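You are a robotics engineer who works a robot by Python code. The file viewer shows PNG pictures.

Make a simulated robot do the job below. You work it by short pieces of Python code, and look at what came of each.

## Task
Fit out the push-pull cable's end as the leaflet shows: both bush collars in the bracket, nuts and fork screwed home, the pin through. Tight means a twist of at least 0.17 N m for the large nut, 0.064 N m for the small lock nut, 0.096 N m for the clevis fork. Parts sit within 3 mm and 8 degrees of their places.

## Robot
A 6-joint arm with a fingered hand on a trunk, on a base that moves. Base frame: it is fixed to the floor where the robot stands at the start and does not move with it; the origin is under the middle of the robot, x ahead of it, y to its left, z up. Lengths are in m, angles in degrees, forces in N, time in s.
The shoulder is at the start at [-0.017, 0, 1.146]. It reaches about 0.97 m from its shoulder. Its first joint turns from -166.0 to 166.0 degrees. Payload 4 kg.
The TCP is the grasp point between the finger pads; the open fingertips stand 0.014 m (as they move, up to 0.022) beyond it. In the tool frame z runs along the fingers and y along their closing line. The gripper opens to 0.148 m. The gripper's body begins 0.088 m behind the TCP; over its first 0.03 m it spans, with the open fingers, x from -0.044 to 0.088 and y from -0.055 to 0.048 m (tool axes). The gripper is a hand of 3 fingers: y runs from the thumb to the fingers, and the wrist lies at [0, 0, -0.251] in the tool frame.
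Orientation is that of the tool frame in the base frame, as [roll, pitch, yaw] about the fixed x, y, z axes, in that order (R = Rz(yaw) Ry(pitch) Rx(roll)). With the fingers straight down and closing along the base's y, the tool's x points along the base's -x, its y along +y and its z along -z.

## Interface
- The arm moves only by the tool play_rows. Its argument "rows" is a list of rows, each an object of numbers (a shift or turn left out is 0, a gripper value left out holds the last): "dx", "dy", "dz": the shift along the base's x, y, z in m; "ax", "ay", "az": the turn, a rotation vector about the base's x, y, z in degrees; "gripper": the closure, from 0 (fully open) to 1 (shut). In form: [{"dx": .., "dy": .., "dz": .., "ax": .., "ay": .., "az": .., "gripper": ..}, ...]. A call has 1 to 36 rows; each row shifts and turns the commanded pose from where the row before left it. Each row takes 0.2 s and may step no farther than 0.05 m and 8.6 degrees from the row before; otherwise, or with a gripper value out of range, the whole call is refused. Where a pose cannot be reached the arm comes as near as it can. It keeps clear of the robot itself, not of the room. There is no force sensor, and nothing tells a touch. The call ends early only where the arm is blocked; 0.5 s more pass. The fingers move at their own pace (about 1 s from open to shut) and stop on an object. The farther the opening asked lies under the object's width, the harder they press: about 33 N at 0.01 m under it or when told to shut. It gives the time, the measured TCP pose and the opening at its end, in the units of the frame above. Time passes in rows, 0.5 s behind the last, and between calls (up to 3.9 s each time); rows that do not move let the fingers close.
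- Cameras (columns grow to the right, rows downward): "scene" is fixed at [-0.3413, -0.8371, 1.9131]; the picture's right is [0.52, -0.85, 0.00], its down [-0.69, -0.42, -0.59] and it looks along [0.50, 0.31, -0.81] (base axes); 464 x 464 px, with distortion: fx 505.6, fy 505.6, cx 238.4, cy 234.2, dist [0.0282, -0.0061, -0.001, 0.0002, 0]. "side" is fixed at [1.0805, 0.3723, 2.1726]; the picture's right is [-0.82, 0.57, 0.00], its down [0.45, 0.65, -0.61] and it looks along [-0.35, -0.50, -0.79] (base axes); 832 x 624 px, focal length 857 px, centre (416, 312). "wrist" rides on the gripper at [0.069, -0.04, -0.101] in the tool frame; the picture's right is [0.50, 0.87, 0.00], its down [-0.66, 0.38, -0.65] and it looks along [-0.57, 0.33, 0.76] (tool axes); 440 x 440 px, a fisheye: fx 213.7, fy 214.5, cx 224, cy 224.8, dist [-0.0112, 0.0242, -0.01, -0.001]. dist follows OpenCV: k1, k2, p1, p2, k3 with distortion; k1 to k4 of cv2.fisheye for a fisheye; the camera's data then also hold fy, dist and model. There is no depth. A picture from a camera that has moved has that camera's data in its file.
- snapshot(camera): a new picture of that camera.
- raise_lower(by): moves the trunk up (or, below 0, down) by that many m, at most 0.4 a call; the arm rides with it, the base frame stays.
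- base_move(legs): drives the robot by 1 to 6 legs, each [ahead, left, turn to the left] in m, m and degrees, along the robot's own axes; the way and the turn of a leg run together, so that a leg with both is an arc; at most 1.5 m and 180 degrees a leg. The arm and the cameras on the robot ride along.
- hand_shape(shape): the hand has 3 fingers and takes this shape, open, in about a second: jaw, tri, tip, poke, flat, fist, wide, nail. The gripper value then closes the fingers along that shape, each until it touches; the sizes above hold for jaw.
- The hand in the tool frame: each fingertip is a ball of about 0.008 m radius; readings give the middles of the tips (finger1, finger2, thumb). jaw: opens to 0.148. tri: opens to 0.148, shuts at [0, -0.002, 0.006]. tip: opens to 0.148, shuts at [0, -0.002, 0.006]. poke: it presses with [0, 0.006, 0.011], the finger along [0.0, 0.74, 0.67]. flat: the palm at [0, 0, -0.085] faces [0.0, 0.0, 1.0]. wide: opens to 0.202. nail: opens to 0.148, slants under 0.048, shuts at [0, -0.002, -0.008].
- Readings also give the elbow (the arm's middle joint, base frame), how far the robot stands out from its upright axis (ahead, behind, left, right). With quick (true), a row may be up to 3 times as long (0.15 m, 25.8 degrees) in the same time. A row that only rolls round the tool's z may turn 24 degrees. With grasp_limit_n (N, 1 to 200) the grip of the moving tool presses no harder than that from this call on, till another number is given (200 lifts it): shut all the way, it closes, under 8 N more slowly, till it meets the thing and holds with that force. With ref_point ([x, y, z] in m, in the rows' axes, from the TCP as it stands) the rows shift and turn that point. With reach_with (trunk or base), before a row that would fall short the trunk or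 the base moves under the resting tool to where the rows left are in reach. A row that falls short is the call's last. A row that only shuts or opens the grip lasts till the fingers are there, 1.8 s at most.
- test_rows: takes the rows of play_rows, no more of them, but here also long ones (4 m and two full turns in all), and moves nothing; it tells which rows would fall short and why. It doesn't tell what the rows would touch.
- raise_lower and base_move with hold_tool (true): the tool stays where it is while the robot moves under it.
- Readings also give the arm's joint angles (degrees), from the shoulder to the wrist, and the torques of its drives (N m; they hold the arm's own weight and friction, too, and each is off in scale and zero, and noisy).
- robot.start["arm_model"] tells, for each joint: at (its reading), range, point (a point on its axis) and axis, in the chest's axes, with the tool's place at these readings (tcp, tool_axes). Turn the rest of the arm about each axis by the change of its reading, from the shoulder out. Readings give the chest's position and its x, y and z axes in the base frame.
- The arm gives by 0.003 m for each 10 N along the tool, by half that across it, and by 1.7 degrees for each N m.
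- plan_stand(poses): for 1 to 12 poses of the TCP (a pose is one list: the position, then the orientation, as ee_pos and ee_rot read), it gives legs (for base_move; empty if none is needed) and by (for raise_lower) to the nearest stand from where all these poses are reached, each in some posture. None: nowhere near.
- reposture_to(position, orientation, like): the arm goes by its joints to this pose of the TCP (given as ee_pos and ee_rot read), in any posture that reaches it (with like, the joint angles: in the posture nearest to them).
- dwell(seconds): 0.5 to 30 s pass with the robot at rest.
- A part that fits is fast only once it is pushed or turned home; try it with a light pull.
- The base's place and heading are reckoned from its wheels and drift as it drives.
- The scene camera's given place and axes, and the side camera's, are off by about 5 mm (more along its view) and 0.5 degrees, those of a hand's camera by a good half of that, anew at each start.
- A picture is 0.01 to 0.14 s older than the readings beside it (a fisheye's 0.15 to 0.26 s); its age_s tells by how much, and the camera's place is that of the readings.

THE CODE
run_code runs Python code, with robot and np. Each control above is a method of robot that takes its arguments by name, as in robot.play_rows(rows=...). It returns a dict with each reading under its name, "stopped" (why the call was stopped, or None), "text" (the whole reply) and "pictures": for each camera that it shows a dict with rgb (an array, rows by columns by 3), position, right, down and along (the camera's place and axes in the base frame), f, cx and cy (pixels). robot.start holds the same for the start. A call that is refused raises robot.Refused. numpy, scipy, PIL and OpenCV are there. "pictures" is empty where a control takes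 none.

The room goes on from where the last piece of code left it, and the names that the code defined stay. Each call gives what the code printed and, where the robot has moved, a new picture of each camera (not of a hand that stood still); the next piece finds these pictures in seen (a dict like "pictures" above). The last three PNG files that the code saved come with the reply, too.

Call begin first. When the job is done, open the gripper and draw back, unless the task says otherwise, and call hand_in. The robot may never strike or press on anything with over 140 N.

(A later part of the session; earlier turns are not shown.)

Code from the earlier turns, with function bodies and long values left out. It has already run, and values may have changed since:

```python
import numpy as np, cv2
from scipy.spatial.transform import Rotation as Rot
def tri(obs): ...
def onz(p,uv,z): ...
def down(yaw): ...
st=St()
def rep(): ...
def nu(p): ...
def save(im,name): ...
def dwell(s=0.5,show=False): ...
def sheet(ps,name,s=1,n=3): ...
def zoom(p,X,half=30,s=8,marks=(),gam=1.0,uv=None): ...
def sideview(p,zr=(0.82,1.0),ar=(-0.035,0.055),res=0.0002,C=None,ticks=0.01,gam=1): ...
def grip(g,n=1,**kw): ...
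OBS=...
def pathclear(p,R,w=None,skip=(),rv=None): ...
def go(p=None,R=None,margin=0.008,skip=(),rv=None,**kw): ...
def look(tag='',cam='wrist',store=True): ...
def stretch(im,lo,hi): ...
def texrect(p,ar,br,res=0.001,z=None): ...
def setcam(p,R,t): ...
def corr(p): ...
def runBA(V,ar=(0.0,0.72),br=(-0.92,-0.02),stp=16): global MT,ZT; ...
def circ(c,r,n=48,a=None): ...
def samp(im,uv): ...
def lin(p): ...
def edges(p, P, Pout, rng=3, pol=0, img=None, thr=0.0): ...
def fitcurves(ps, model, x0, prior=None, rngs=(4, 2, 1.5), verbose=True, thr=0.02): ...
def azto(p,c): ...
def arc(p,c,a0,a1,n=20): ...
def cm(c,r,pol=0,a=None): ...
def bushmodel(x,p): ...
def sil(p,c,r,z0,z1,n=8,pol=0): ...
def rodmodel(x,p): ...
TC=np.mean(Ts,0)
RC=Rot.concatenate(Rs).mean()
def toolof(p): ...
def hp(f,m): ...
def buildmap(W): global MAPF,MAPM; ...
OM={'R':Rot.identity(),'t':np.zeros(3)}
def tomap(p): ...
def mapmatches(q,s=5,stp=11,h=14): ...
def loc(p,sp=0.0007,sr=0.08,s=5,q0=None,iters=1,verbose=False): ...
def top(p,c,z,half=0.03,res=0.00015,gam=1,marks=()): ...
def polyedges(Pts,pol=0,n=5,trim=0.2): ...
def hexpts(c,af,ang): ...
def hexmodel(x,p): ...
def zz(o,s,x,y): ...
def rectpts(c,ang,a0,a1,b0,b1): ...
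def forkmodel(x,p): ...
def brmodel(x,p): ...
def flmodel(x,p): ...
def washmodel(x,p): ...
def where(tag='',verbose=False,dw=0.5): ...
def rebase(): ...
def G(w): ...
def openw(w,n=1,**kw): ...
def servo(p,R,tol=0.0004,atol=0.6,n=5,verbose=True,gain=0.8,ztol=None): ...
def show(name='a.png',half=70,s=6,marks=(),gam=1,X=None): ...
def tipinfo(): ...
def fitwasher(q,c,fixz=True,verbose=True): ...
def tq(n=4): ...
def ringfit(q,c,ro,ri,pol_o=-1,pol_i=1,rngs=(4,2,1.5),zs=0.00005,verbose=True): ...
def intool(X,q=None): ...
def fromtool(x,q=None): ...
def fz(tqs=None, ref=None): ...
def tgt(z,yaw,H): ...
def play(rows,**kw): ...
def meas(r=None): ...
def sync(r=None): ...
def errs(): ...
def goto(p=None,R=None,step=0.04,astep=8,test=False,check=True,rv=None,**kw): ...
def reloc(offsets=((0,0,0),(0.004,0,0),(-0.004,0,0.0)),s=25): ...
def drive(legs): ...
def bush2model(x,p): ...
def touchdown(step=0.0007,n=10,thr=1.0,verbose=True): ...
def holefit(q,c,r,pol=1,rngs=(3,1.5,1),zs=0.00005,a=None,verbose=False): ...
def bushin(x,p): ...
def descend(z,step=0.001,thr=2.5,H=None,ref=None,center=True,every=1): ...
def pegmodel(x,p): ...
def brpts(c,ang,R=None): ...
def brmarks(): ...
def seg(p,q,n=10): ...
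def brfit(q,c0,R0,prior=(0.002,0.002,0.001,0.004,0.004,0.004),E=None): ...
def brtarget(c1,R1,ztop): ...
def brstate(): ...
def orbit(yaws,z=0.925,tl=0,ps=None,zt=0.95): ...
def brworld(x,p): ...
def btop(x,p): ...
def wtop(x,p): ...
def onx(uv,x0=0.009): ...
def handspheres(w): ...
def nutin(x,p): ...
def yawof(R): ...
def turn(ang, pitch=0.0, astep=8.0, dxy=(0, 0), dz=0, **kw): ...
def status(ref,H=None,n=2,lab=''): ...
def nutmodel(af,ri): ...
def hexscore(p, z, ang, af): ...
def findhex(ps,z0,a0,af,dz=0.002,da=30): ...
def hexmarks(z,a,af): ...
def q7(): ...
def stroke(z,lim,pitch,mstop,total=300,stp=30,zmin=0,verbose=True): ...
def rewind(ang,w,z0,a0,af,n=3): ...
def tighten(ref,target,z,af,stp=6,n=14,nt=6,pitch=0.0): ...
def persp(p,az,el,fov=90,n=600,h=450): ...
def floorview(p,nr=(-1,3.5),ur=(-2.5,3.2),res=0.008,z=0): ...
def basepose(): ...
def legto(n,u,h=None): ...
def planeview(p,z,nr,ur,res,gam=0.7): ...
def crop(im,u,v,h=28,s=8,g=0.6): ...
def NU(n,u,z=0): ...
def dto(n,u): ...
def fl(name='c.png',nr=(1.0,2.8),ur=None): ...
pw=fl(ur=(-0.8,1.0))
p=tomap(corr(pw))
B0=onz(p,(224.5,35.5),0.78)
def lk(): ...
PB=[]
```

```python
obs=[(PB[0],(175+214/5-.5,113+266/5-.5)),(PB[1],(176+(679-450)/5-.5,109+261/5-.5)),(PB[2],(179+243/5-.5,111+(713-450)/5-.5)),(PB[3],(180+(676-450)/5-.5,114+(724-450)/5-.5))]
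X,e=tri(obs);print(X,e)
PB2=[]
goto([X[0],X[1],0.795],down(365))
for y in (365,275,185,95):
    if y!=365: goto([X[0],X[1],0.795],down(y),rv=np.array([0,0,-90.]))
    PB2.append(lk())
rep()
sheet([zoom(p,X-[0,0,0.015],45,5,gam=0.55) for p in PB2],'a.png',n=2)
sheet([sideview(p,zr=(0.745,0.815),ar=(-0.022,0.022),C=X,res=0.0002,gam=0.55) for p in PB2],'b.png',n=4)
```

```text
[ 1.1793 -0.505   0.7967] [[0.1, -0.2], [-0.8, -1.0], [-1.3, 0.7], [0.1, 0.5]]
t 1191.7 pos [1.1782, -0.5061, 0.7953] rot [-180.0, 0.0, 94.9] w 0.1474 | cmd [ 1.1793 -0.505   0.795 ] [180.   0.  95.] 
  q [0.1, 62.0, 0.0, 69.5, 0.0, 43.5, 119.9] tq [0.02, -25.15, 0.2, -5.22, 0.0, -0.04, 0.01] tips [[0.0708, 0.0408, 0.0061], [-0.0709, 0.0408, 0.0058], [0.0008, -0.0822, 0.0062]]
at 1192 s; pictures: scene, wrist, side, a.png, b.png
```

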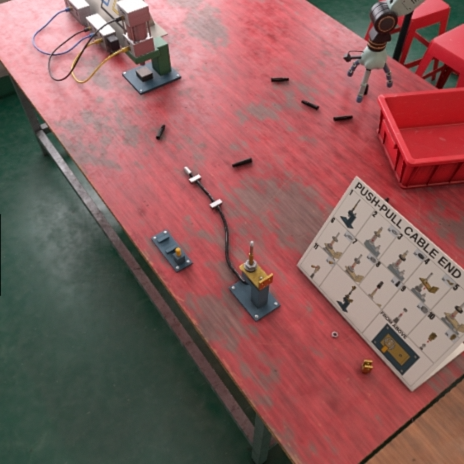

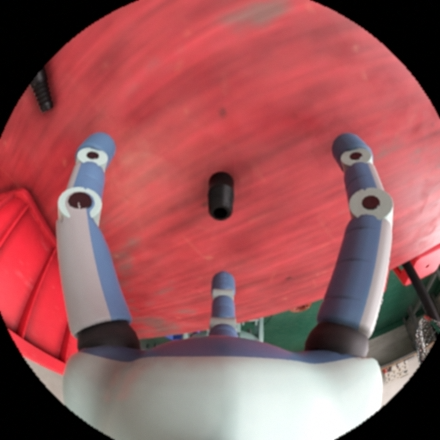

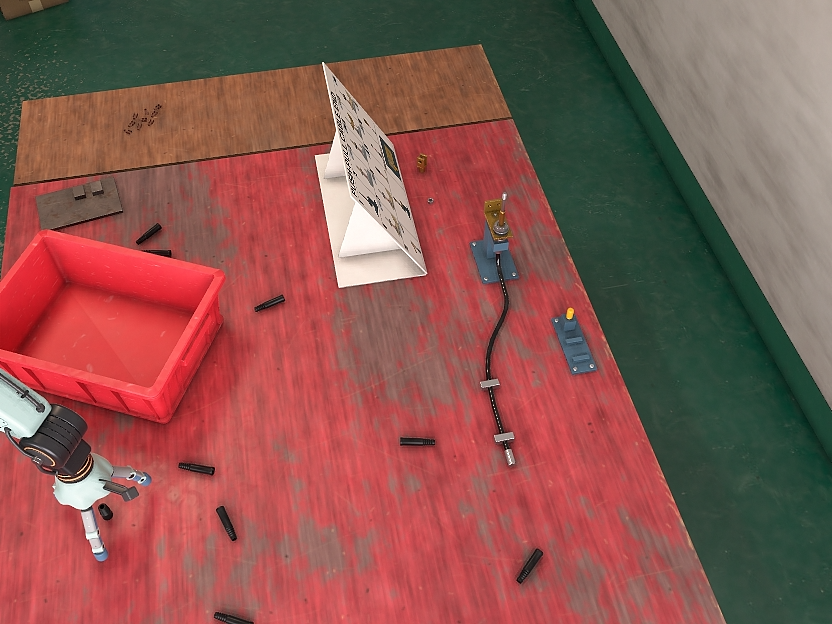

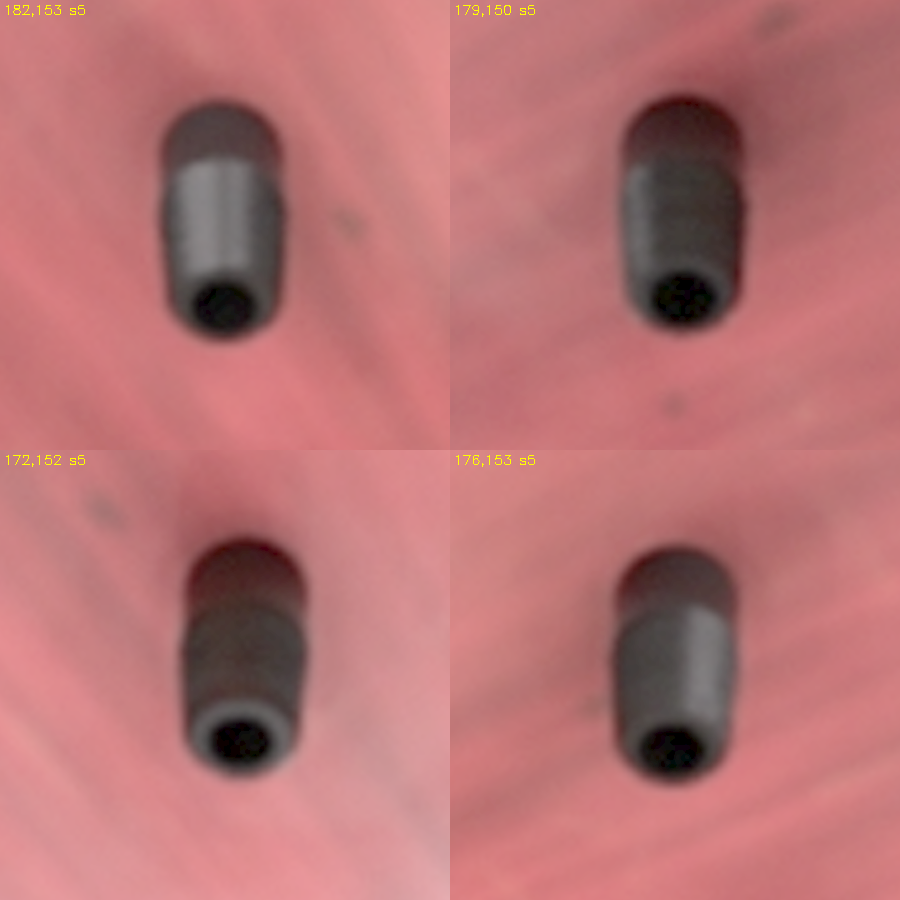

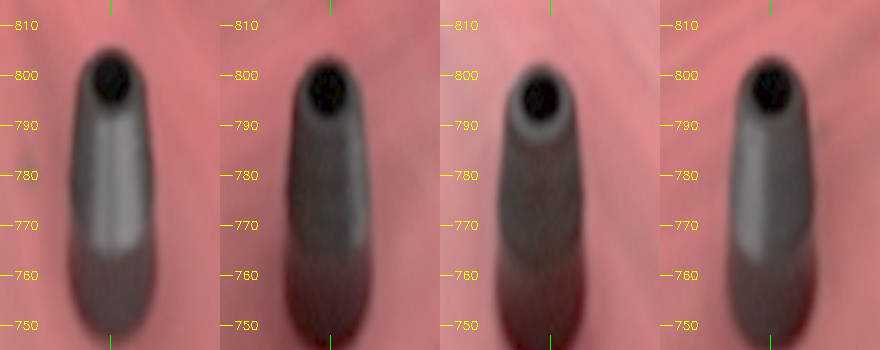

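```python
def bootcurves(p,c,Rm,R1,h1,rt,h2,rb,parts='btsch'):
    # c bottom centre, Rm rotation of boot axis
    cam=Rm.inv().apply(p['position']-c);az=np.arctan2(cam[1],cam[0]);o=[]
    T=lambda P:Rm.apply(P)+c
    def ring(r,z,a): return (T(circ([0,0,z],r,a=a)),T(circ([0,0,z],r+0.0005,a=a)),0)
    if 'b' in parts: o.append(ring(R1,0,az+np.radians(np.linspace(-80,80,16))))
    if 't' in parts: o.append(ring(rt,h2,az+np.radians(np.linspace(110,250,14))))
    if 'h' in parts: o.append(ring(rb,h2,np.linspace(0,2*np.pi,24,endpoint=False)))
    d=np.hypot(*cam[:2])
    for sg in(1,-1):
        if 's' in parts:
            a=az+sg*np.arccos(R1/d);e=np.array([np.cos(a),np.sin(a),0]);P=np.linspace(0.001,h1-0.001,6)[:,None]*[0,0,1]+R1*e
            o.append((T(P),T(P+0.0005*e),0))
        if 'c' in parts:
            k=(R1-rt)/(h2-h1);rc=R1-k*(cam[2]-h1);a=az+sg*np.arccos(np.clip(rc/d,-1,1));e=np.array([np.cos(a),np.sin(a),0])
            z=np.linspace(h1+0.002,h2-0.001,10);P=z[:,None]*[0,0,1]+(R1-k*(z-h1))[:,None]*e
            o.append((T(P),T(P+0.0005*e),0))
    return o
I3=Rot.identity()
def bm(x,p): return bootcurves(p,x[:3],I3,*x[3:8])
xB=fitcurves(PB2+PB,bm,[X[0],X[1],0.761,0.0087,0.015,0.0065,0.036,0.0043],prior=[.01,.01,.01,.003,.002,.003,.01,.003])
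for p in PB2: fitcurves([p],lambda x,p:bootcurves(p,np.r_[x,xB[2]],I3,*xB[3:8]),xB[:2])
sheet([zoom(p,X-[0,0,0.015],35,6,gam=0.55,marks=[c[0] for c in bm(xB,p)]) for p in PB2],'a.png',n=2)
```

```text
fit [ 1.1789 -0.505   0.7607  0.0088  0.0218  0.0061  0.0373  0.0051] med 0.5 n 549
fit [ 1.1784 -0.5053] med 0.48 n 75
fit [ 1.1789 -0.5052] med 0.36 n 75
fit [ 1.1772 -0.5041] med 0.41 n 75
fit [ 1.179 -0.505] med 0.49 n 80
at 1192 s; pictures: a.png
```

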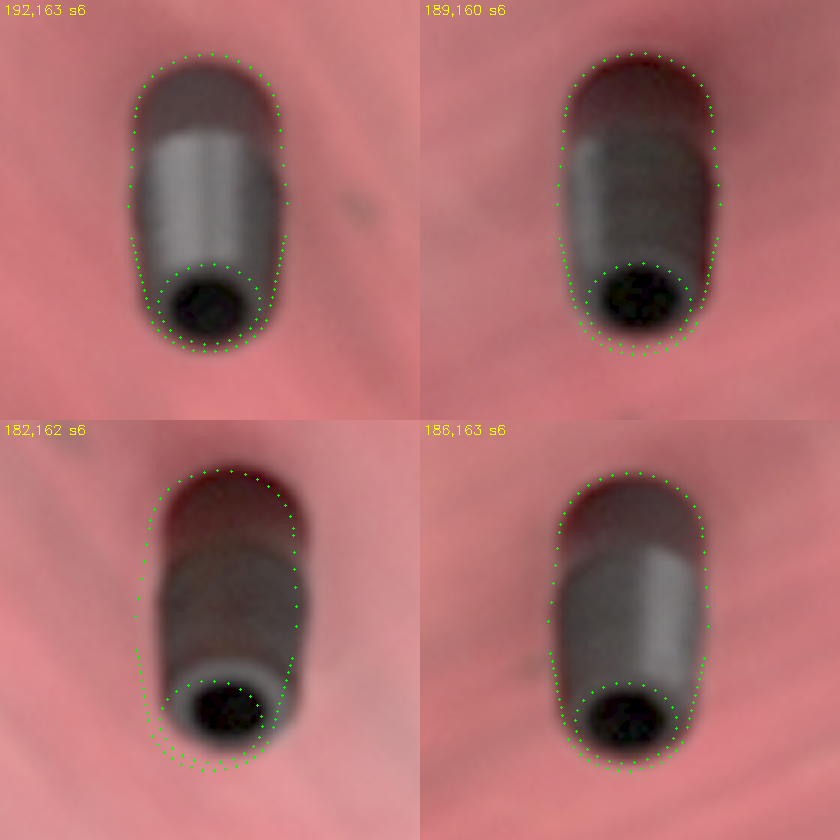

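```python
for i,p in enumerate(PB2): p['ix']=i
def bm2(x,p):
    i=p['ix'];return bootcurves(p,np.array([x[5+2*i],x[6+2*i],0.761]),I3,x[0],0.015,x[1],x[2],x[3],parts='btsc')+[ (lambda c:(c[0],c[1],1))(bootcurves(p,np.array([x[5+2*i],x[6+2*i],0.761]),I3,x[0],0.015,x[1],x[2],x[3],parts='h')[0])]
x0=[0.0086,0.0063,0.036,0.0038,0,1.1784,-0.5053,1.1789,-0.5052,1.1772,-0.5041,1.179,-0.505]
xb=fitcurves(PB2,bm2,x0,prior=[.002]*5+[.005]*8,rngs=(1.5,1.2,1))
sheet([zoom(p,X-[0,0,0.015],35,6,gam=0.55,marks=[c[0] for c in bm2(xb,p)]) for p in PB2],'a.png',n=2)
BS=(xb[0],0.015,xb[1],xb[2],xb[3])
def bootin(p,c0,Rm=I3,free='xy',parts='btsc',rngs=(3,1.5,1)):
    f=fitcurves([p],lambda x,p:bootcurves(p,np.array([x[0],x[1],c0[2]]),Rm,*BS,parts=parts),c0[:2],rngs=rngs)
    return np.r_[f,c0[2]]
c=bootin(PB2[-1],np.array([1.179,-0.505,0.761]));print(intool(c,PB2[-1]),toolof(PB2[-1])[0])
```

```text
fit [ 0.009   0.0067  0.0352  0.0037 -0.      1.1781 -0.5055  1.1789 -0.5052  1.1773 -0.504   1.179  -0.5051] med 0.21 n 313
fit [ 1.179 -0.505] med 0.21 n 61
[-0.0017 -0.0006  0.0341] [ 1.1794 -0.5032  0.7951]
at 1192 s; pictures: a.png
```

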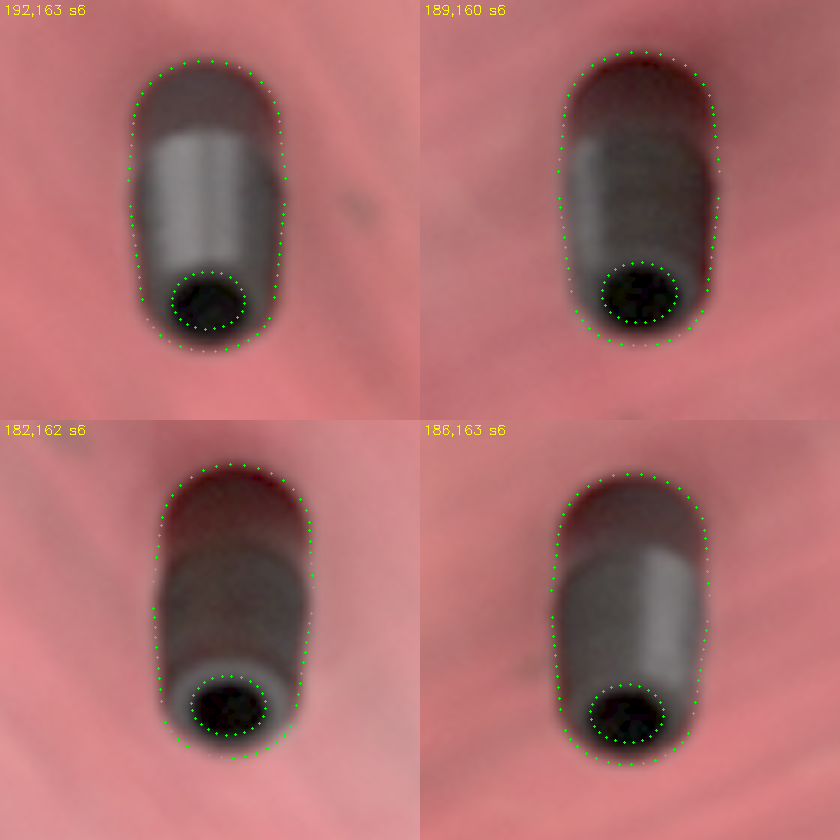

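```python
goto([st.p[0],st.p[1],0.83])
openw(0.034);dwell(1.0);print(st.r['grip_width'],st.r['fingertips'])
cB=np.array([1.179,-0.505,0.761])
def cen_boot(z,n=3,tol=0.0004):
    global cB
    for k in range(n+1):
        p=lk();cB=bootin(p,cB);t,R=toolof(p);d=cB-t;print('off',d.round(4),'z',t[2].round(4))
        if np.hypot(*d[:2])<tol or k==n: break
        goto([st.p[0]+0.8*d[0],st.p[1]+0.8*d[1],st.p[2]],check=False)
    return p
goto([st.p[0],st.p[1],0.80])
p=cen_boot(0.80)
goto([st.p[0],st.p[1],0.779],step=0.006)
p=cen_boot(0.779)
save(zoom(p,cB+[0,0,0.015],60,6,gam=0.6,marks=[c[0] for c in bootcurves(p,cB,I3,*BS)]),'a.png');rep()
```

```text
0.0345 [[0.0211, 0.0131, 0.0057], [-0.0217, 0.0114, 0.0051], [-0.0005, -0.025, 0.0063]]
fit [ 1.1792 -0.5048] med 0.19 n 60
off [ 0.0008 -0.0016 -0.0396] z 0.8006
fit [ 1.1789 -0.5044] med 0.18 n 60
off [-0.0002 -0.0001 -0.0393] z 0.8003
fit [ 1.1796 -0.5048] med 0.22 n 58
off [-0.0001 -0.     -0.0182] z 0.7792
t 1200.2 pos [1.1783, -0.5077, 0.7799] rot [-180.0, 0.0, 94.9] w 0.0345 | cmd [ 1.1799 -0.5063  0.779 ] [180.   0.  95.] 
  q [0.0, 63.7, 0.0, 68.9, 0.0, 42.4, 120.0] tq [-0.06, -25.29, 0.15, -5.16, 0.01, -0.01, 0.02] tips [[0.0211, 0.0131, 0.0057], [-0.0217, 0.0114, 0.0051], [-0.0005, -0.025, 0.0063]]
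at 1200 s; pictures: scene, wrist, side, a.png
```

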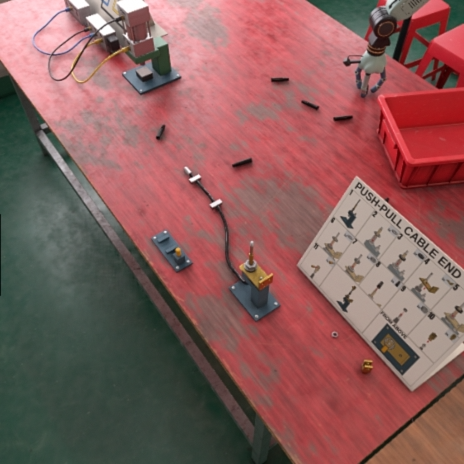

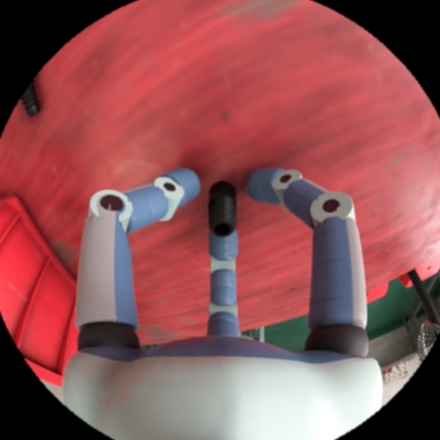

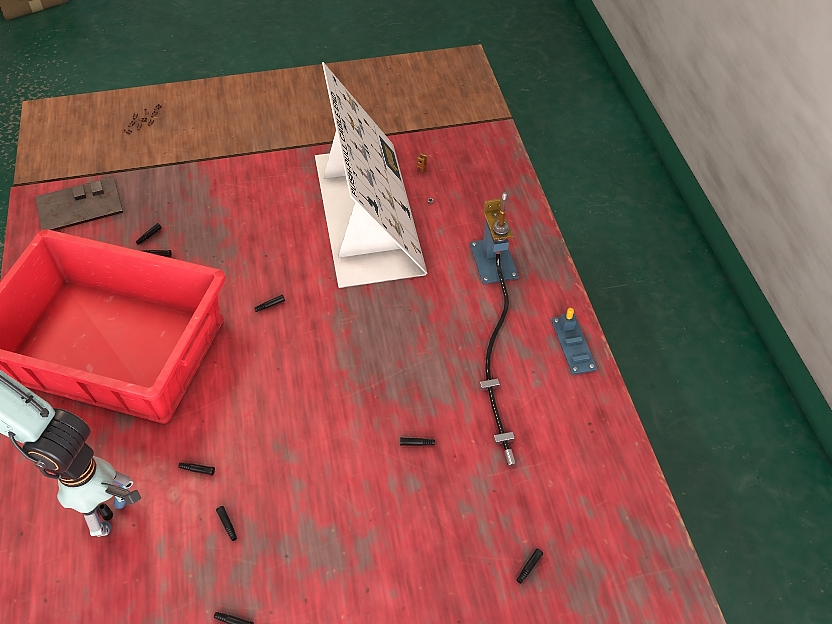

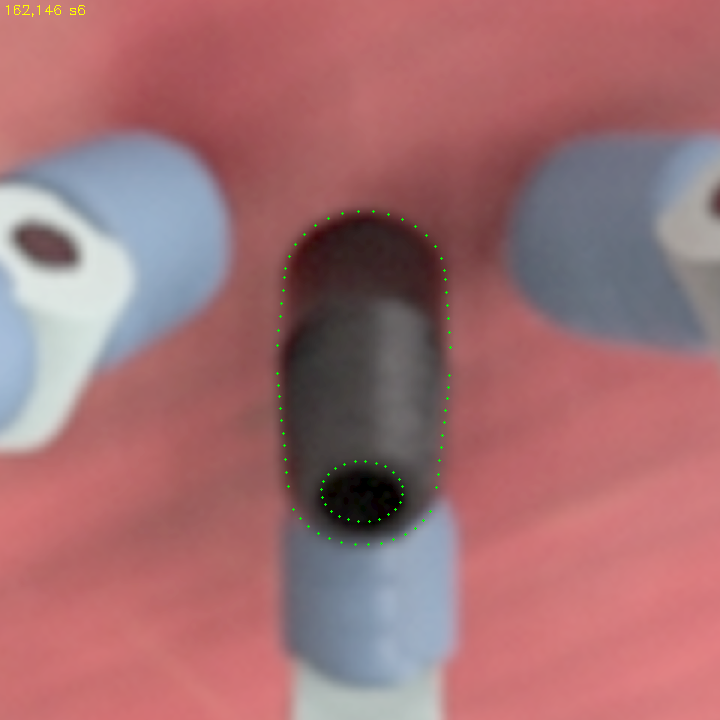

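```python
goto([st.p[0],st.p[1],0.778],check=False)
grip(1.0,grasp_limit_n=5);dwell(0.5);print(st.r['grip_width'],st.r['fingertips'])
p1=lk()
grip(1.0,grasp_limit_n=10);dwell(0.5);print(st.r['grip_width'],st.r['fingertips'])
p2=lk()
goto([st.p[0],st.p[1],0.81],step=0.008)
p3=lk();print(st.r['grip_width'],st.r['fingertips'])
def boothand(p,x0=(0,0,0.0172,0,0),parts='btsc',verbose=True,prior=(0.003,0.003,0.001,0.1,0.1)):
    t,R=toolof(p);F=Rot.from_rotvec([np.pi,0,0])
    def m(x,p): return bootcurves(p,t+R.apply(x[:3]),R*Rot.from_rotvec([x[3],x[4],0])*F,*BS,parts=parts)
    x=fitcurves([p],m,x0,prior=prior,rngs=(3,1.5,1),verbose=verbose)
    return x,[c[0] for c in m(x,p)]
ims=[]
for p in (p1,p2,p3):
    x,mk=boothand(p);ims.append(zoom(p,fromtool([0,0,0],p),45,5,gam=0.6,marks=mk))
sheet(ims,'a.png',n=3)
```

```text
0.0138 [[0.013, 0.0075, 0.006], [-0.0126, 0.0075, 0.006], [0.0004, -0.0153, 0.006]]
0.0144 [[0.0127, 0.005, 0.006], [-0.0128, 0.0071, 0.005], [-0.0002, -0.0142, 0.0061]]
0.014 [[0.0127, 0.005, 0.006], [-0.0128, 0.0071, 0.005], [-0.0002, -0.0142, 0.0061]]
fit [ 0.0005 -0.0005  0.0138 -0.0004 -0.0324] med 0.16 n 54
fit [-0.0001  0.0003  0.0139 -0.0182 -0.046 ] med 0.26 n 59
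fit [-0.0004  0.0007  0.0151 -0.0102 -0.0215] med 0.19 n 51
at 1206 s; pictures: scene, wrist, side, a.png
```

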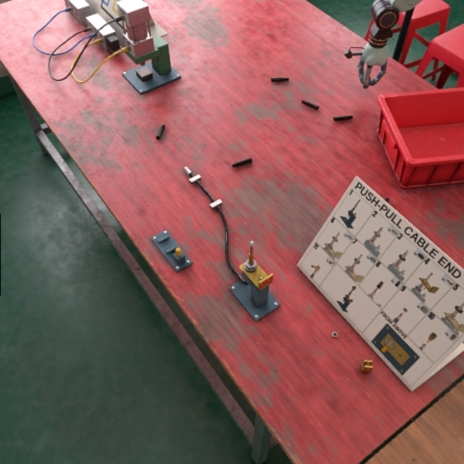

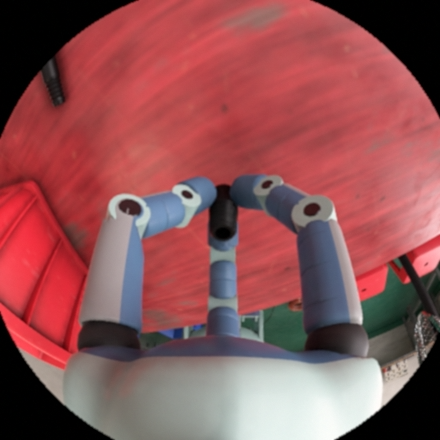

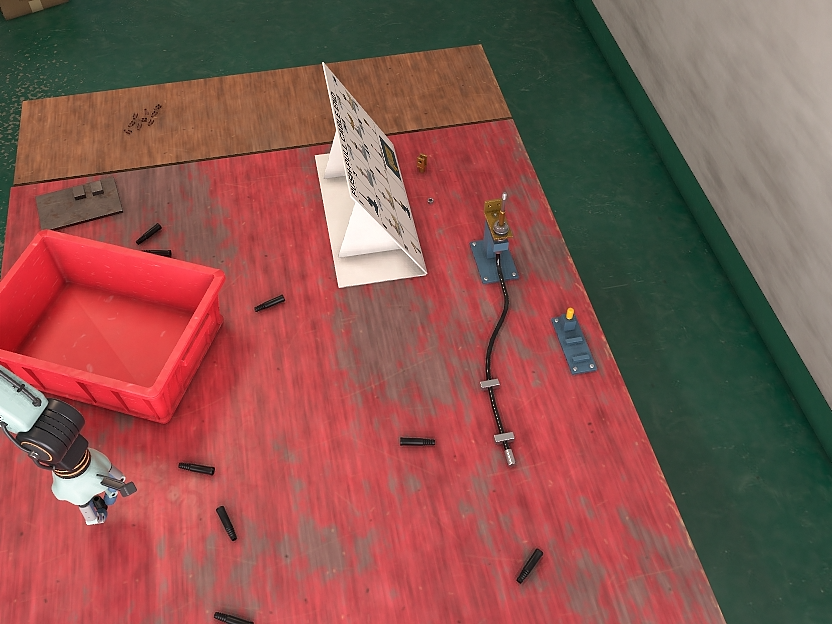

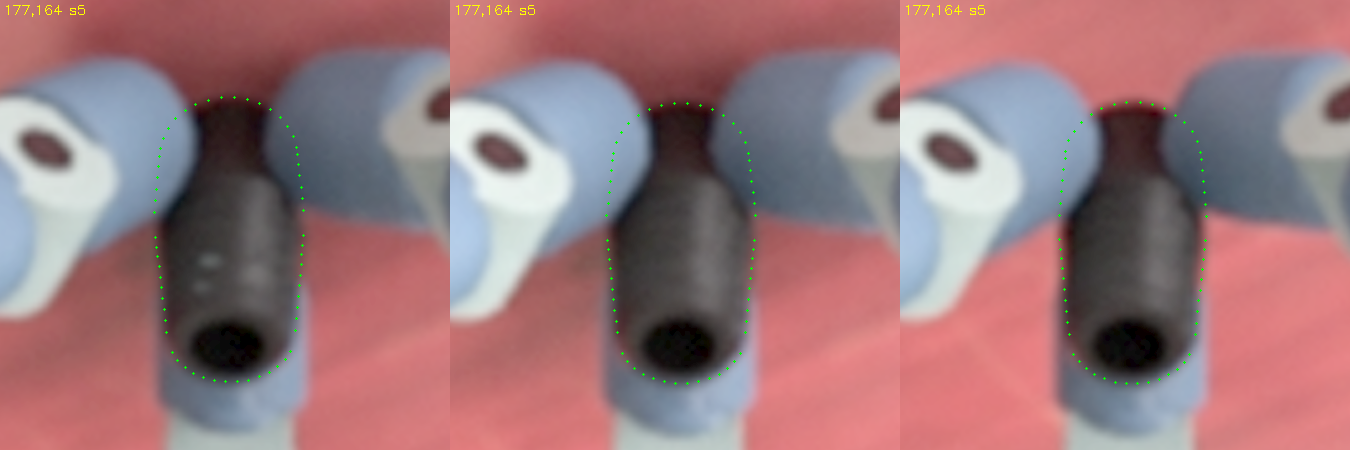

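```python
pH0=p3
goto([st.p[0],st.p[1],1.05],step=0.03)
bp,h=basepose();hd=np.array([np.cos(np.radians(h)),np.sin(np.radians(h)),0])
goto(bp+0.47*hd+np.array([0,0,1.05]),down(h-30),step=0.03)
r=dto(1.89,0.62)
r=drive([[0,0,68.4-basepose()[1]]])
r=dto(1.92,0.80)
pw=fl(ur=(0.0,1.8))
x,mk=boothand(tomap(corr(pw)));save(zoom(tomap(corr(pw)),fromtool([0,0,0],tomap(corr(pw))),45,5,gam=0.6,marks=mk),'a.png');print(st.r['fingertips'])
```

```text
None [1.4871, -1.3177, 124.8] [0.583, 0.26, 0.347, 0.26]
leg [-0.232  0.217  0.   ] dt 2.6 now [ 1.888  0.616 -0.   ] 124.9
None [1.4867, -1.3163, 68.6] [0.582, 0.26, 0.348, 0.26]
None [1.4438, -1.5058, 68.3] [0.582, 0.26, 0.348, 0.26]
leg [-0.186 -0.026  0.   ] dt 1.9 now [ 1.923  0.806 -0.   ] 68.4
fit [ 0.0013 -0.0002  0.0119 -0.009  -0.0575] med 0.2 n 48
[[0.0128, 0.0071, 0.0057], [-0.013, 0.0081, 0.0058], [-0.0006, -0.0134, 0.0056]]
at 1218 s; pictures: scene, wrist, side, c.png, a.png
```

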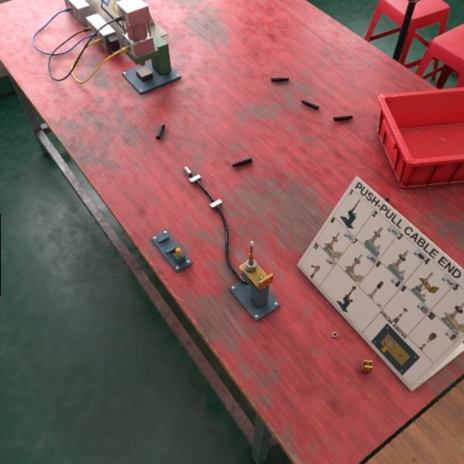

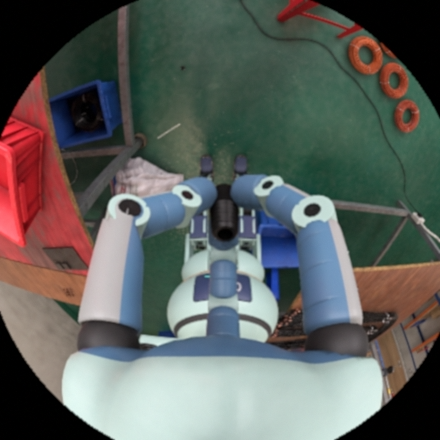

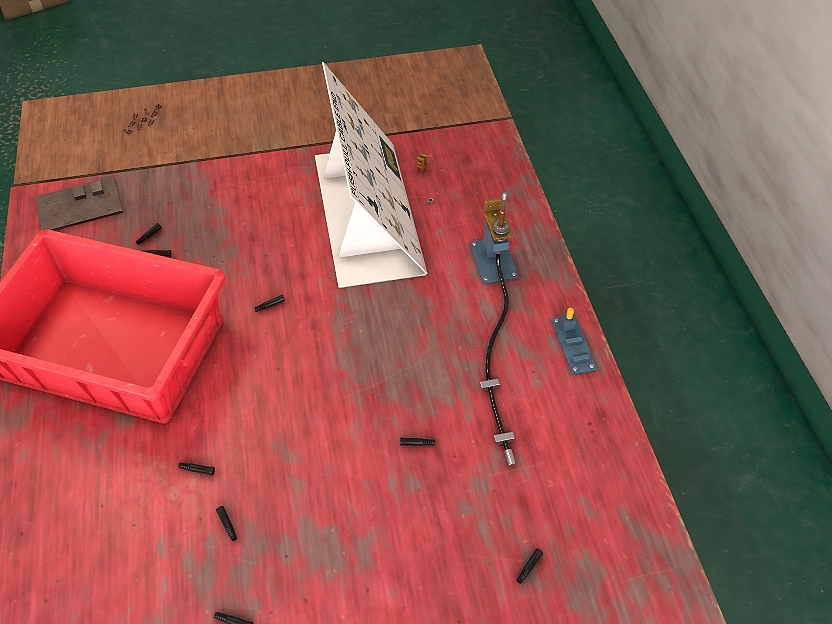

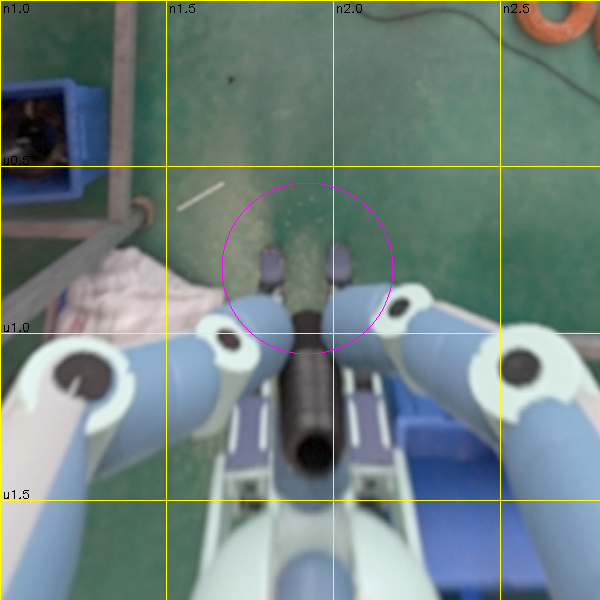

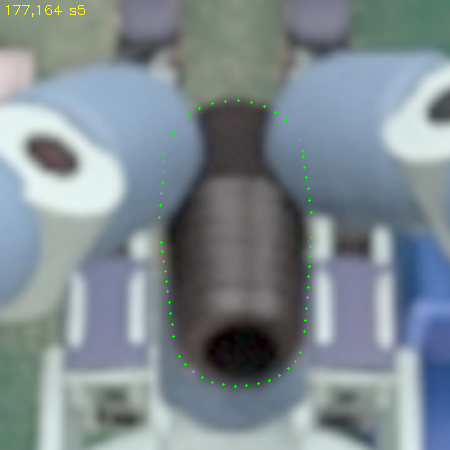

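```python
ok=True
for (n,u) in [(1.915,0.885),(1.88,0.96),(1.865,1.04),(1.855,1.24),(1.76,1.31),(1.66,1.53),(1.52,1.78)]:
    t0=st.r['time'];r=dto(n,u)
    if r['stopped'] or r['time']-t0>3: print(r['text']);ok=False;break
pw=fl(ur=(0.6,2.6))
q=tomap(corr(pw));x,mk=boothand(q);save(zoom(q,fromtool([0,0,0],q),45,5,gam=0.6,marks=mk),'a.png');print(st.r['fingertips'])
```

```text
None [1.3984, -1.5737, 68.6] [0.581, 0.26, 0.348, 0.26]
leg [-0.078  0.011  0.   ] dt 1.4 now [ 1.908  0.886 -0.   ] 68.7
None [1.3449, -1.6269, 68.5] [0.581, 0.26, 0.348, 0.26]
leg [-0.072  0.032  0.   ] dt 1.4 now [ 1.88   0.956 -0.   ] 68.6
None [1.3004, -1.6974, 68.6] [0.581, 0.26, 0.348, 0.26]
leg [-0.083  0.019  0.   ] dt 1.4 now [ 1.868  1.039 -0.   ] 68.7
None [1.2102, -1.8768, 68.8] [0.583, 0.26, 0.348, 0.26]
leg [-0.2    0.021  0.   ] dt 2.2 now [ 1.856  1.239 -0.   ] 68.9
None [1.0929, -1.9006, 68.3] [0.583, 0.26, 0.347, 0.26]
leg [-0.066  0.1    0.   ] dt 1.7 now [ 1.758  1.308 -0.   ] 68.4
None [0.915, -2.0673, 68.5] [0.582, 0.26, 0.348, 0.26]
leg [-0.219  0.106  0.   ] dt 2.1 now [ 1.661  1.531 -0.   ] 68.6
None [0.6898, -2.2311, 68.0] [0.582, 0.26, 0.348, 0.26]
leg [-0.243  0.15   0.   ] dt 2.3 now [ 1.52   1.771 -0.   ] 68.1
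fit [ 0.0009 -0.0001  0.0121 -0.0378 -0.0741] med 0.23 n 47
[[0.0133, 0.007, 0.0057], [-0.013, 0.0075, 0.0049], [0.0, -0.0141, 0.0056]]
at 1231 s; pictures: scene, wrist, side, c.png, a.png
```

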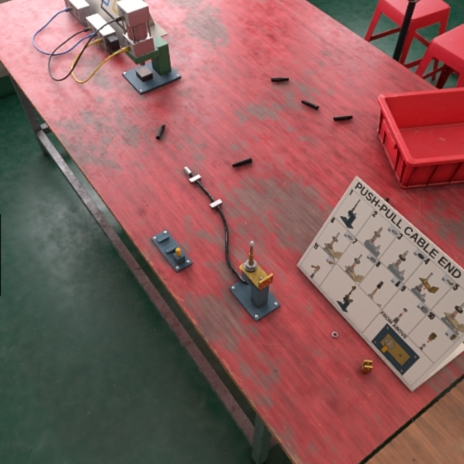

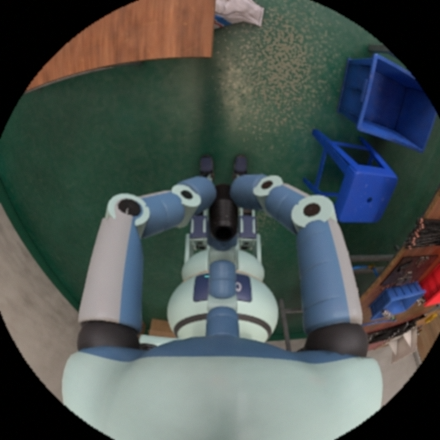

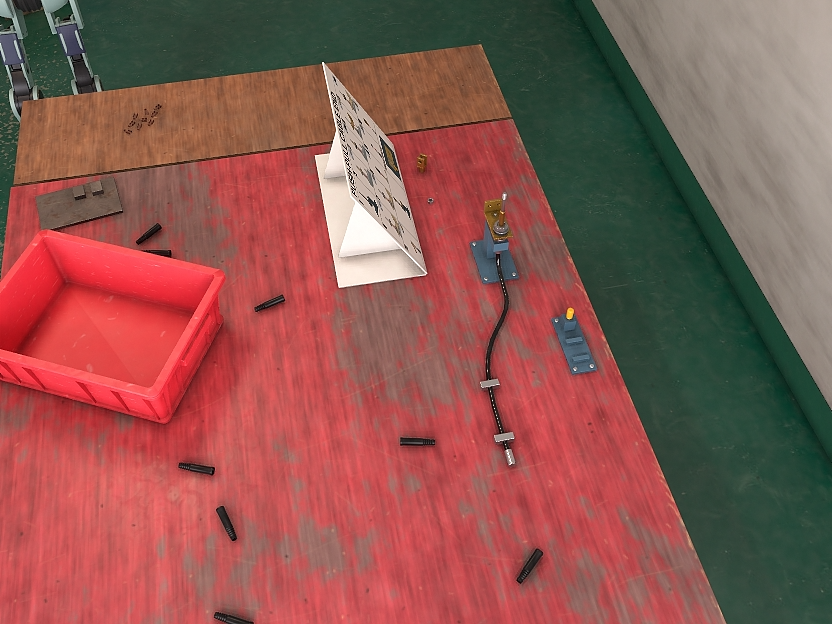

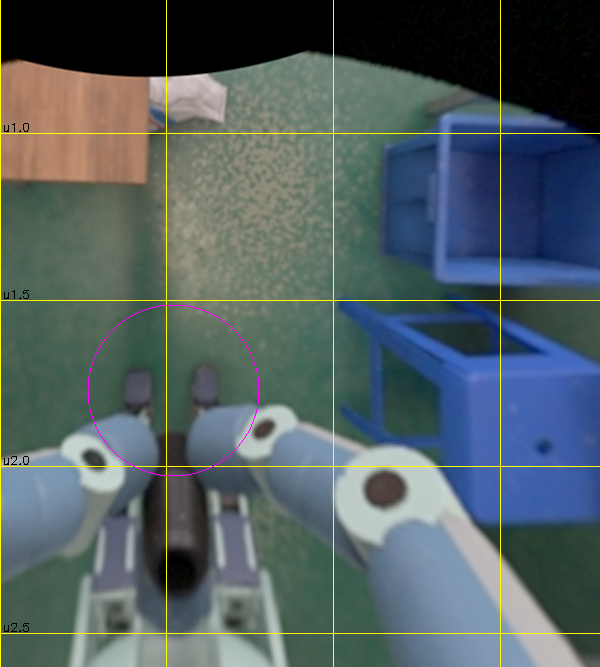

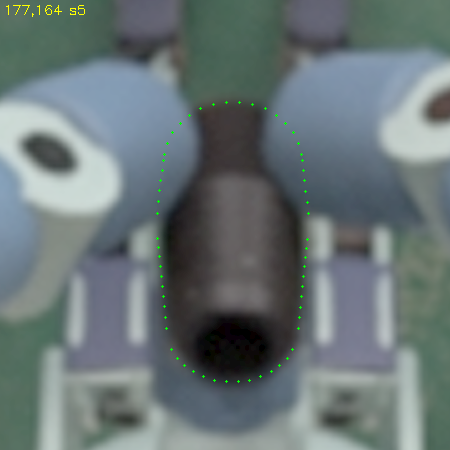

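```python
goto([st.p[0],st.p[1],1.10])
for (n,u) in [(1.06,1.78),(-0.07,1.72)]:
    t0=st.r['time'];r=dto(n,u)
    if r['stopped']: print(r['text']);break
dwell(0.5);pw=look('',store=False);q=tomap(corr(pw))
save(planeview(q,0.761,(-0.6,0.8),(0.8,1.8),0.002),'c.png')
x,mk=boothand(q);print(st.r['fingertips'])
```

```text
None [0.2559, -2.0543, 67.9] [0.582, 0.26, 0.347, 0.26]
leg [0.004 0.46  0.   ] dt 4.7 now [ 1.052  1.782 -0.   ] 68.0
None [-0.7651, -1.5319, 66.9] [0.583, 0.26, 0.348, 0.26]
leg [0.089 1.12  0.   ] dt 10.1 now [-0.093  1.708 -0.   ] 67.0
fit [ 0.0014 -0.0001  0.0111 -0.0342 -0.0921] med 0.25 n 49
[[0.0121, 0.007, 0.0061], [-0.012, 0.0078, 0.0052], [0.0004, -0.0141, 0.0048]]
at 1247 s; pictures: scene, wrist, side, c.png
```

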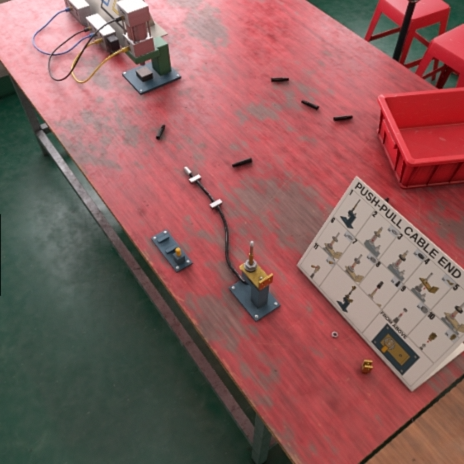

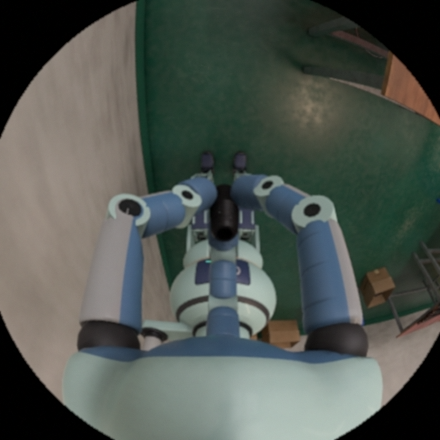

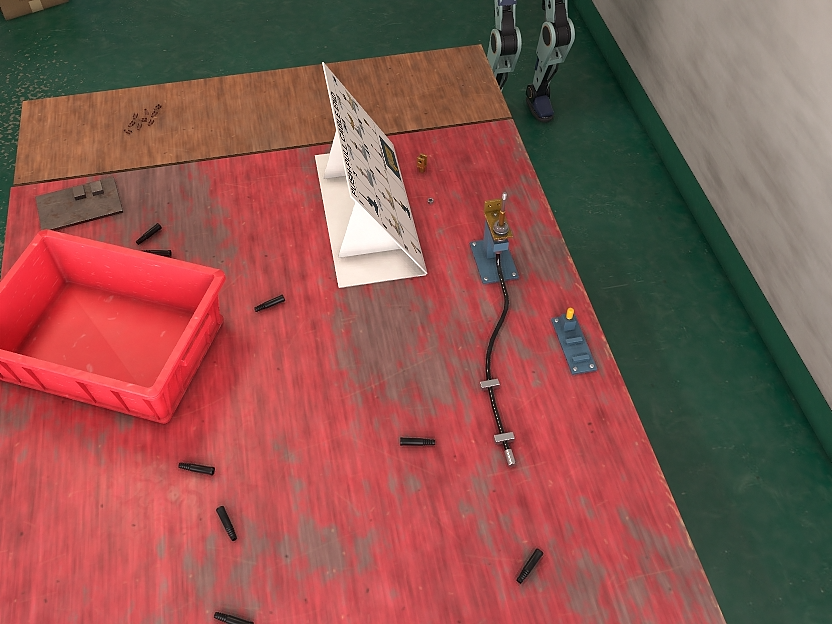

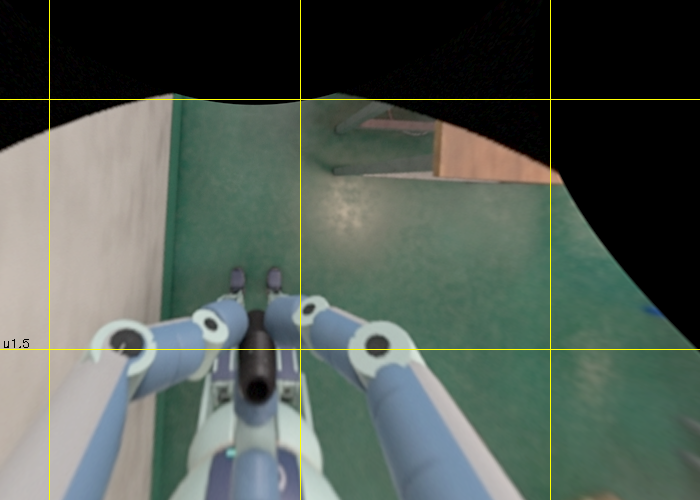

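```python
pts=[nu(onz(q,uv,0.0)) for uv in [(150,20),(148,60),(147,100),(149,140),(156,180)]]
print(np.round(pts,3))
save(planeview(q,0,(-1.0,0.8),(0.4,2.6),0.003),'c.png')
save(zoom(q,None,60,6,uv=(390,85)),'a.png')
print(OM)
```

```text
[[-0.468  0.833  0.   ]
 [-0.49   1.067  0.   ]
 [-0.517  1.297  0.   ]
 [-0.538  1.543  0.   ]
 [-0.537  1.824  0.   ]]
{'R': Rotation.from_matrix(array([[ 1.    , -0.0019,  0.    ],
                            [ 0.0019,  1.    ,  0.    ],
                            [ 0.    ,  0.    ,  1.    ]])), 't': array([ 0.0001,  0.001 , -0.0003])}
at 1247 s; pictures: c.png, a.png
```

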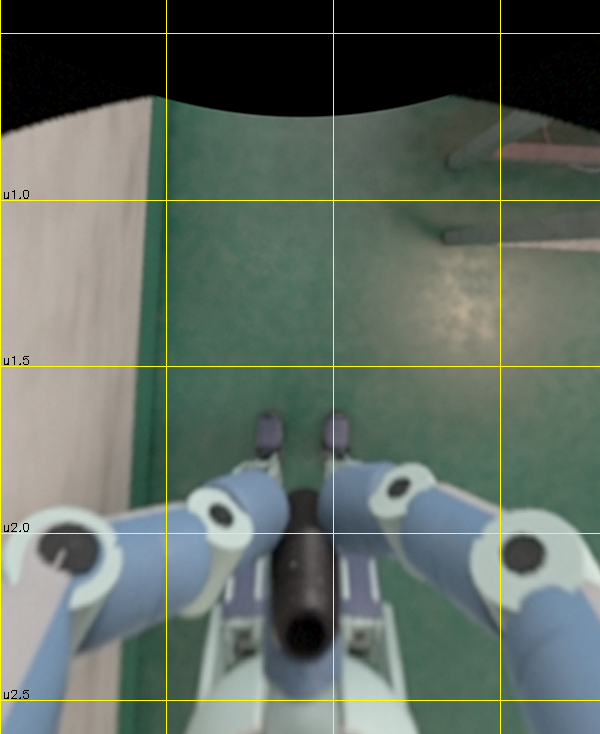

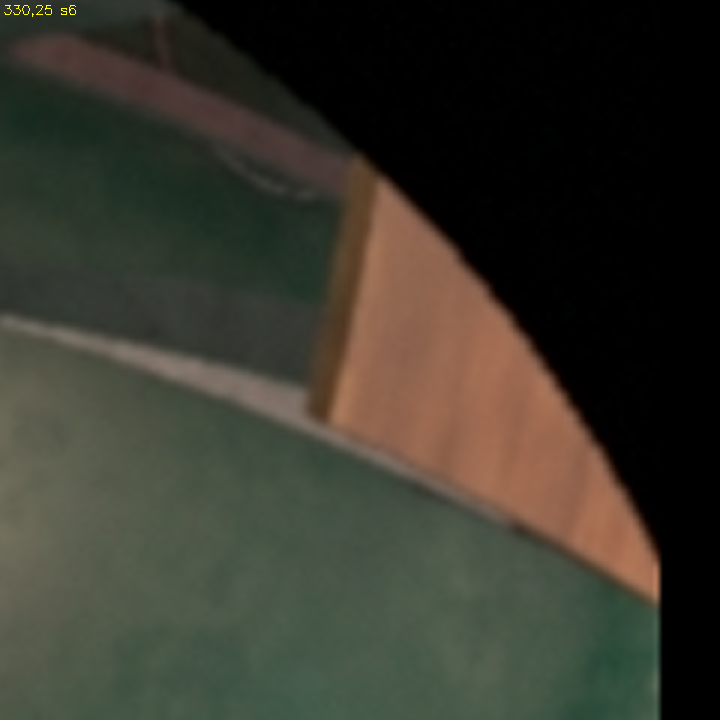

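```python
Cc=onz(q,(385,95),0.761);print(nu(Cc))
dR=Rot.from_rotvec([0,0,3.0],degrees=True)
Ct=NU(0.26,1.17,0.761)
OM['t']=dR.apply(OM['t']-Cc)+Ct;OM['R']=dR*OM['R'];sync()
print(nu(basepose()[0]),basepose()[1],OM['t'])
r=dto(-0.07,1.05)
dwell(0.5);pw=look('',store=False);q=tomap(corr(pw))
save(planeview(q,0.761,(-0.6,0.8),(0.2,1.3),0.002),'c.png')
save(planeview(q,0,(-1.0,0.8),(-0.2,2.0),0.003),'b.png')
```

```text
[0.28  1.151 0.761]
[-0.083  1.746 -0.   ] 70.01033163895 [-0.0872  0.0006 -0.0003]
None [-0.431, -0.904, 65.8] [0.582, 0.26, 0.348, 0.26]
leg [ 0.695 -0.054  0.   ] dt 4.3 now [-0.064  1.035 -0.   ] 68.9
at 1252 s; pictures: scene, wrist, side, c.png, b.png
```

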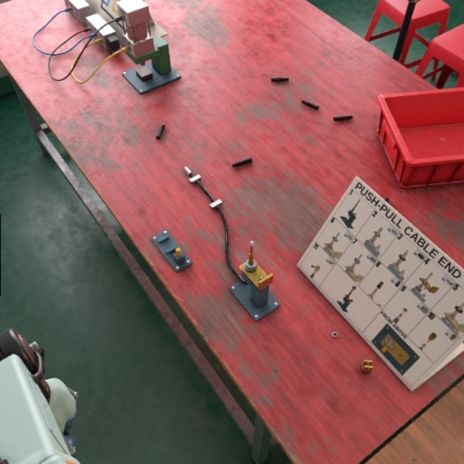

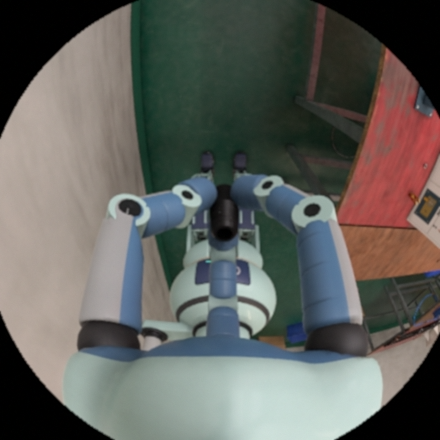

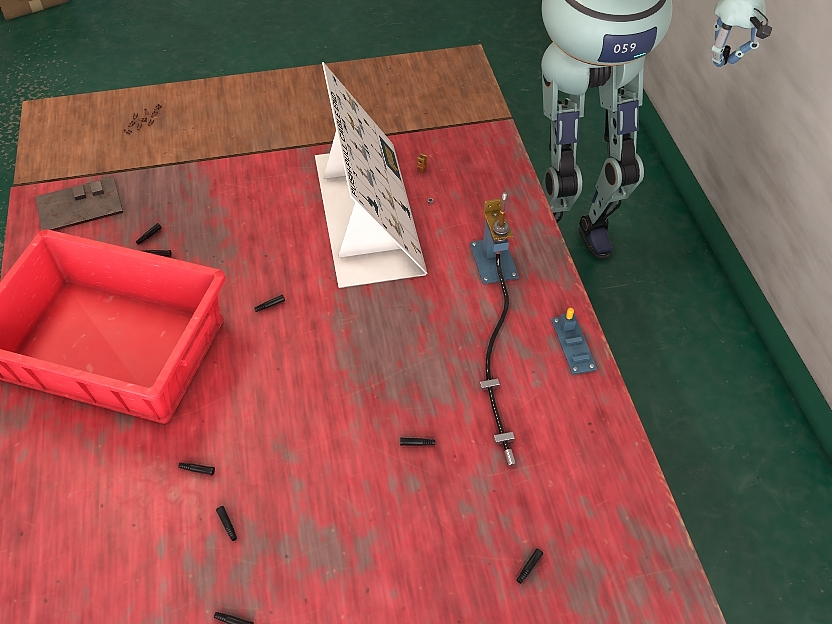

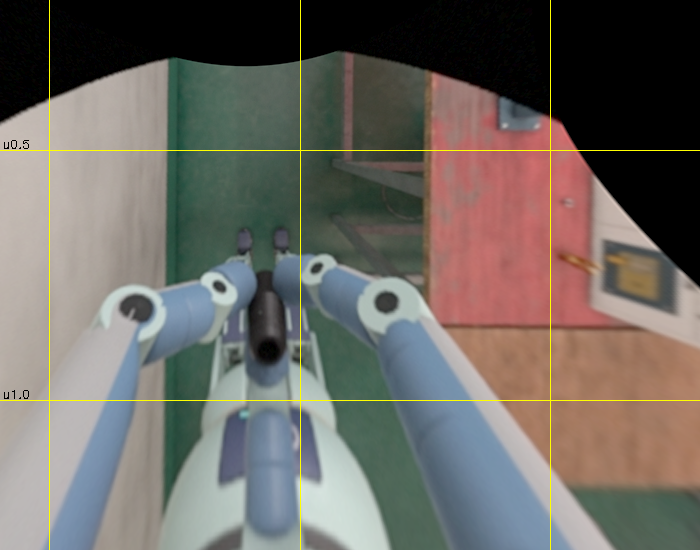

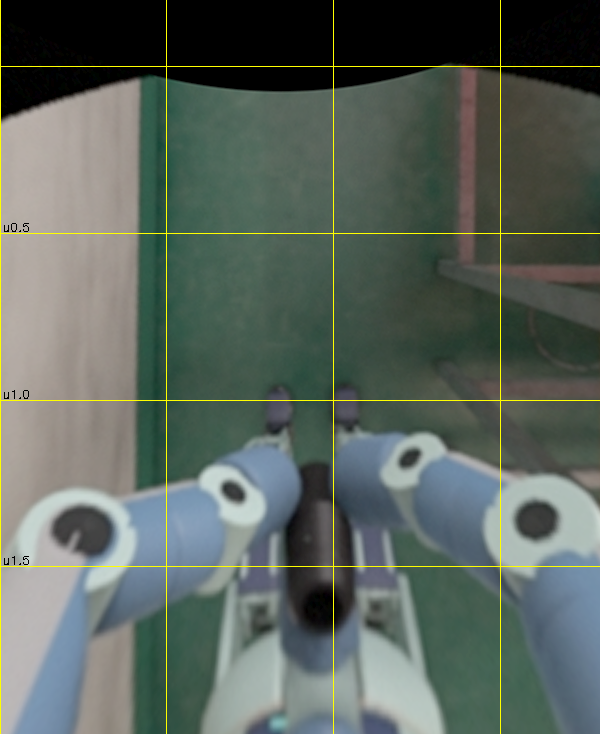

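```python
r=dto(-0.04,0.32)
r=drive([[0,0,0-basepose()[1]]])
print(nu(basepose()[0]),basepose()[1]);rep()
print(OBS)
dwell(0.5);pw=look('',store=False);q=tomap(corr(pw))
x,mk=boothand(q);print(st.r['fingertips'])
```

```text
None [-0.0844, -0.2732, 64.2] [0.582, 0.26, 0.348, 0.26]
leg [ 0.714 -0.051  0.   ] dt 4.5 now [-0.034  0.316 -0.   ] 67.3
None [-0.0867, -0.2685, -4.2] [0.582, 0.26, 0.348, 0.26]
[-0.038  0.313 -0.   ] -1.0896683610499998
t 1259.5 pos [0.3873, -0.3086, 1.0997] rot [-180.0, 0.1, -34.2] w 0.014 | cmd [ 0.3163 -0.2866  1.0994] [-180.     0.1  -31.1] 
  q [0.3, 15.8, 0.0, 100.1, 0.1, 59.1, 119.7] tq [-0.38, -16.33, 0.15, -6.21, -0.08, -0.03, 0.07] tips [[0.0121, 0.007, 0.0061], [-0.0133, 0.0067, 0.0052], [-0.0001, -0.0138, 0.0049]]
{'rod': (array([ 0.2464, -0.521 ,  0.85  ]), array([ 0.2464, -0.521 ,  0.981 ]), 0.006), 'post': ((0.231, -0.558, 0.76), (0.231, -0.558, 0.845), 0.026), 'arm': (array([ 0.247 , -0.5205,  0.838 ]), (0.231, -0.558, 0.838), 0.024), 'peg': ((0.23, -0.561, 0.85), (0.23, -0.561, 0.875), 0.006), 'pin': ((0.227, -0.312, 0.76), (0.227, -0.312, 0.815), 0.008), 'fork': ((0.204, -0.86, 0.76), (0.204, -0.86, 0.8), 0.013), 'flange': (array([ 0.2118, -0.5709,  0.897 ]), array([ 0.2339, -0.5804,  0.897 ]), 0.012)}
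fit [ 0.0003  0.0006  0.0133 -0.0184 -0.055 ] med 0.22 n 52
[[0.0121, 0.007, 0.0061], [-0.0133, 0.0067, 0.0052], [-0.0001, -0.0138, 0.0049]]
at 1260 s; pictures: scene, wrist, side
```

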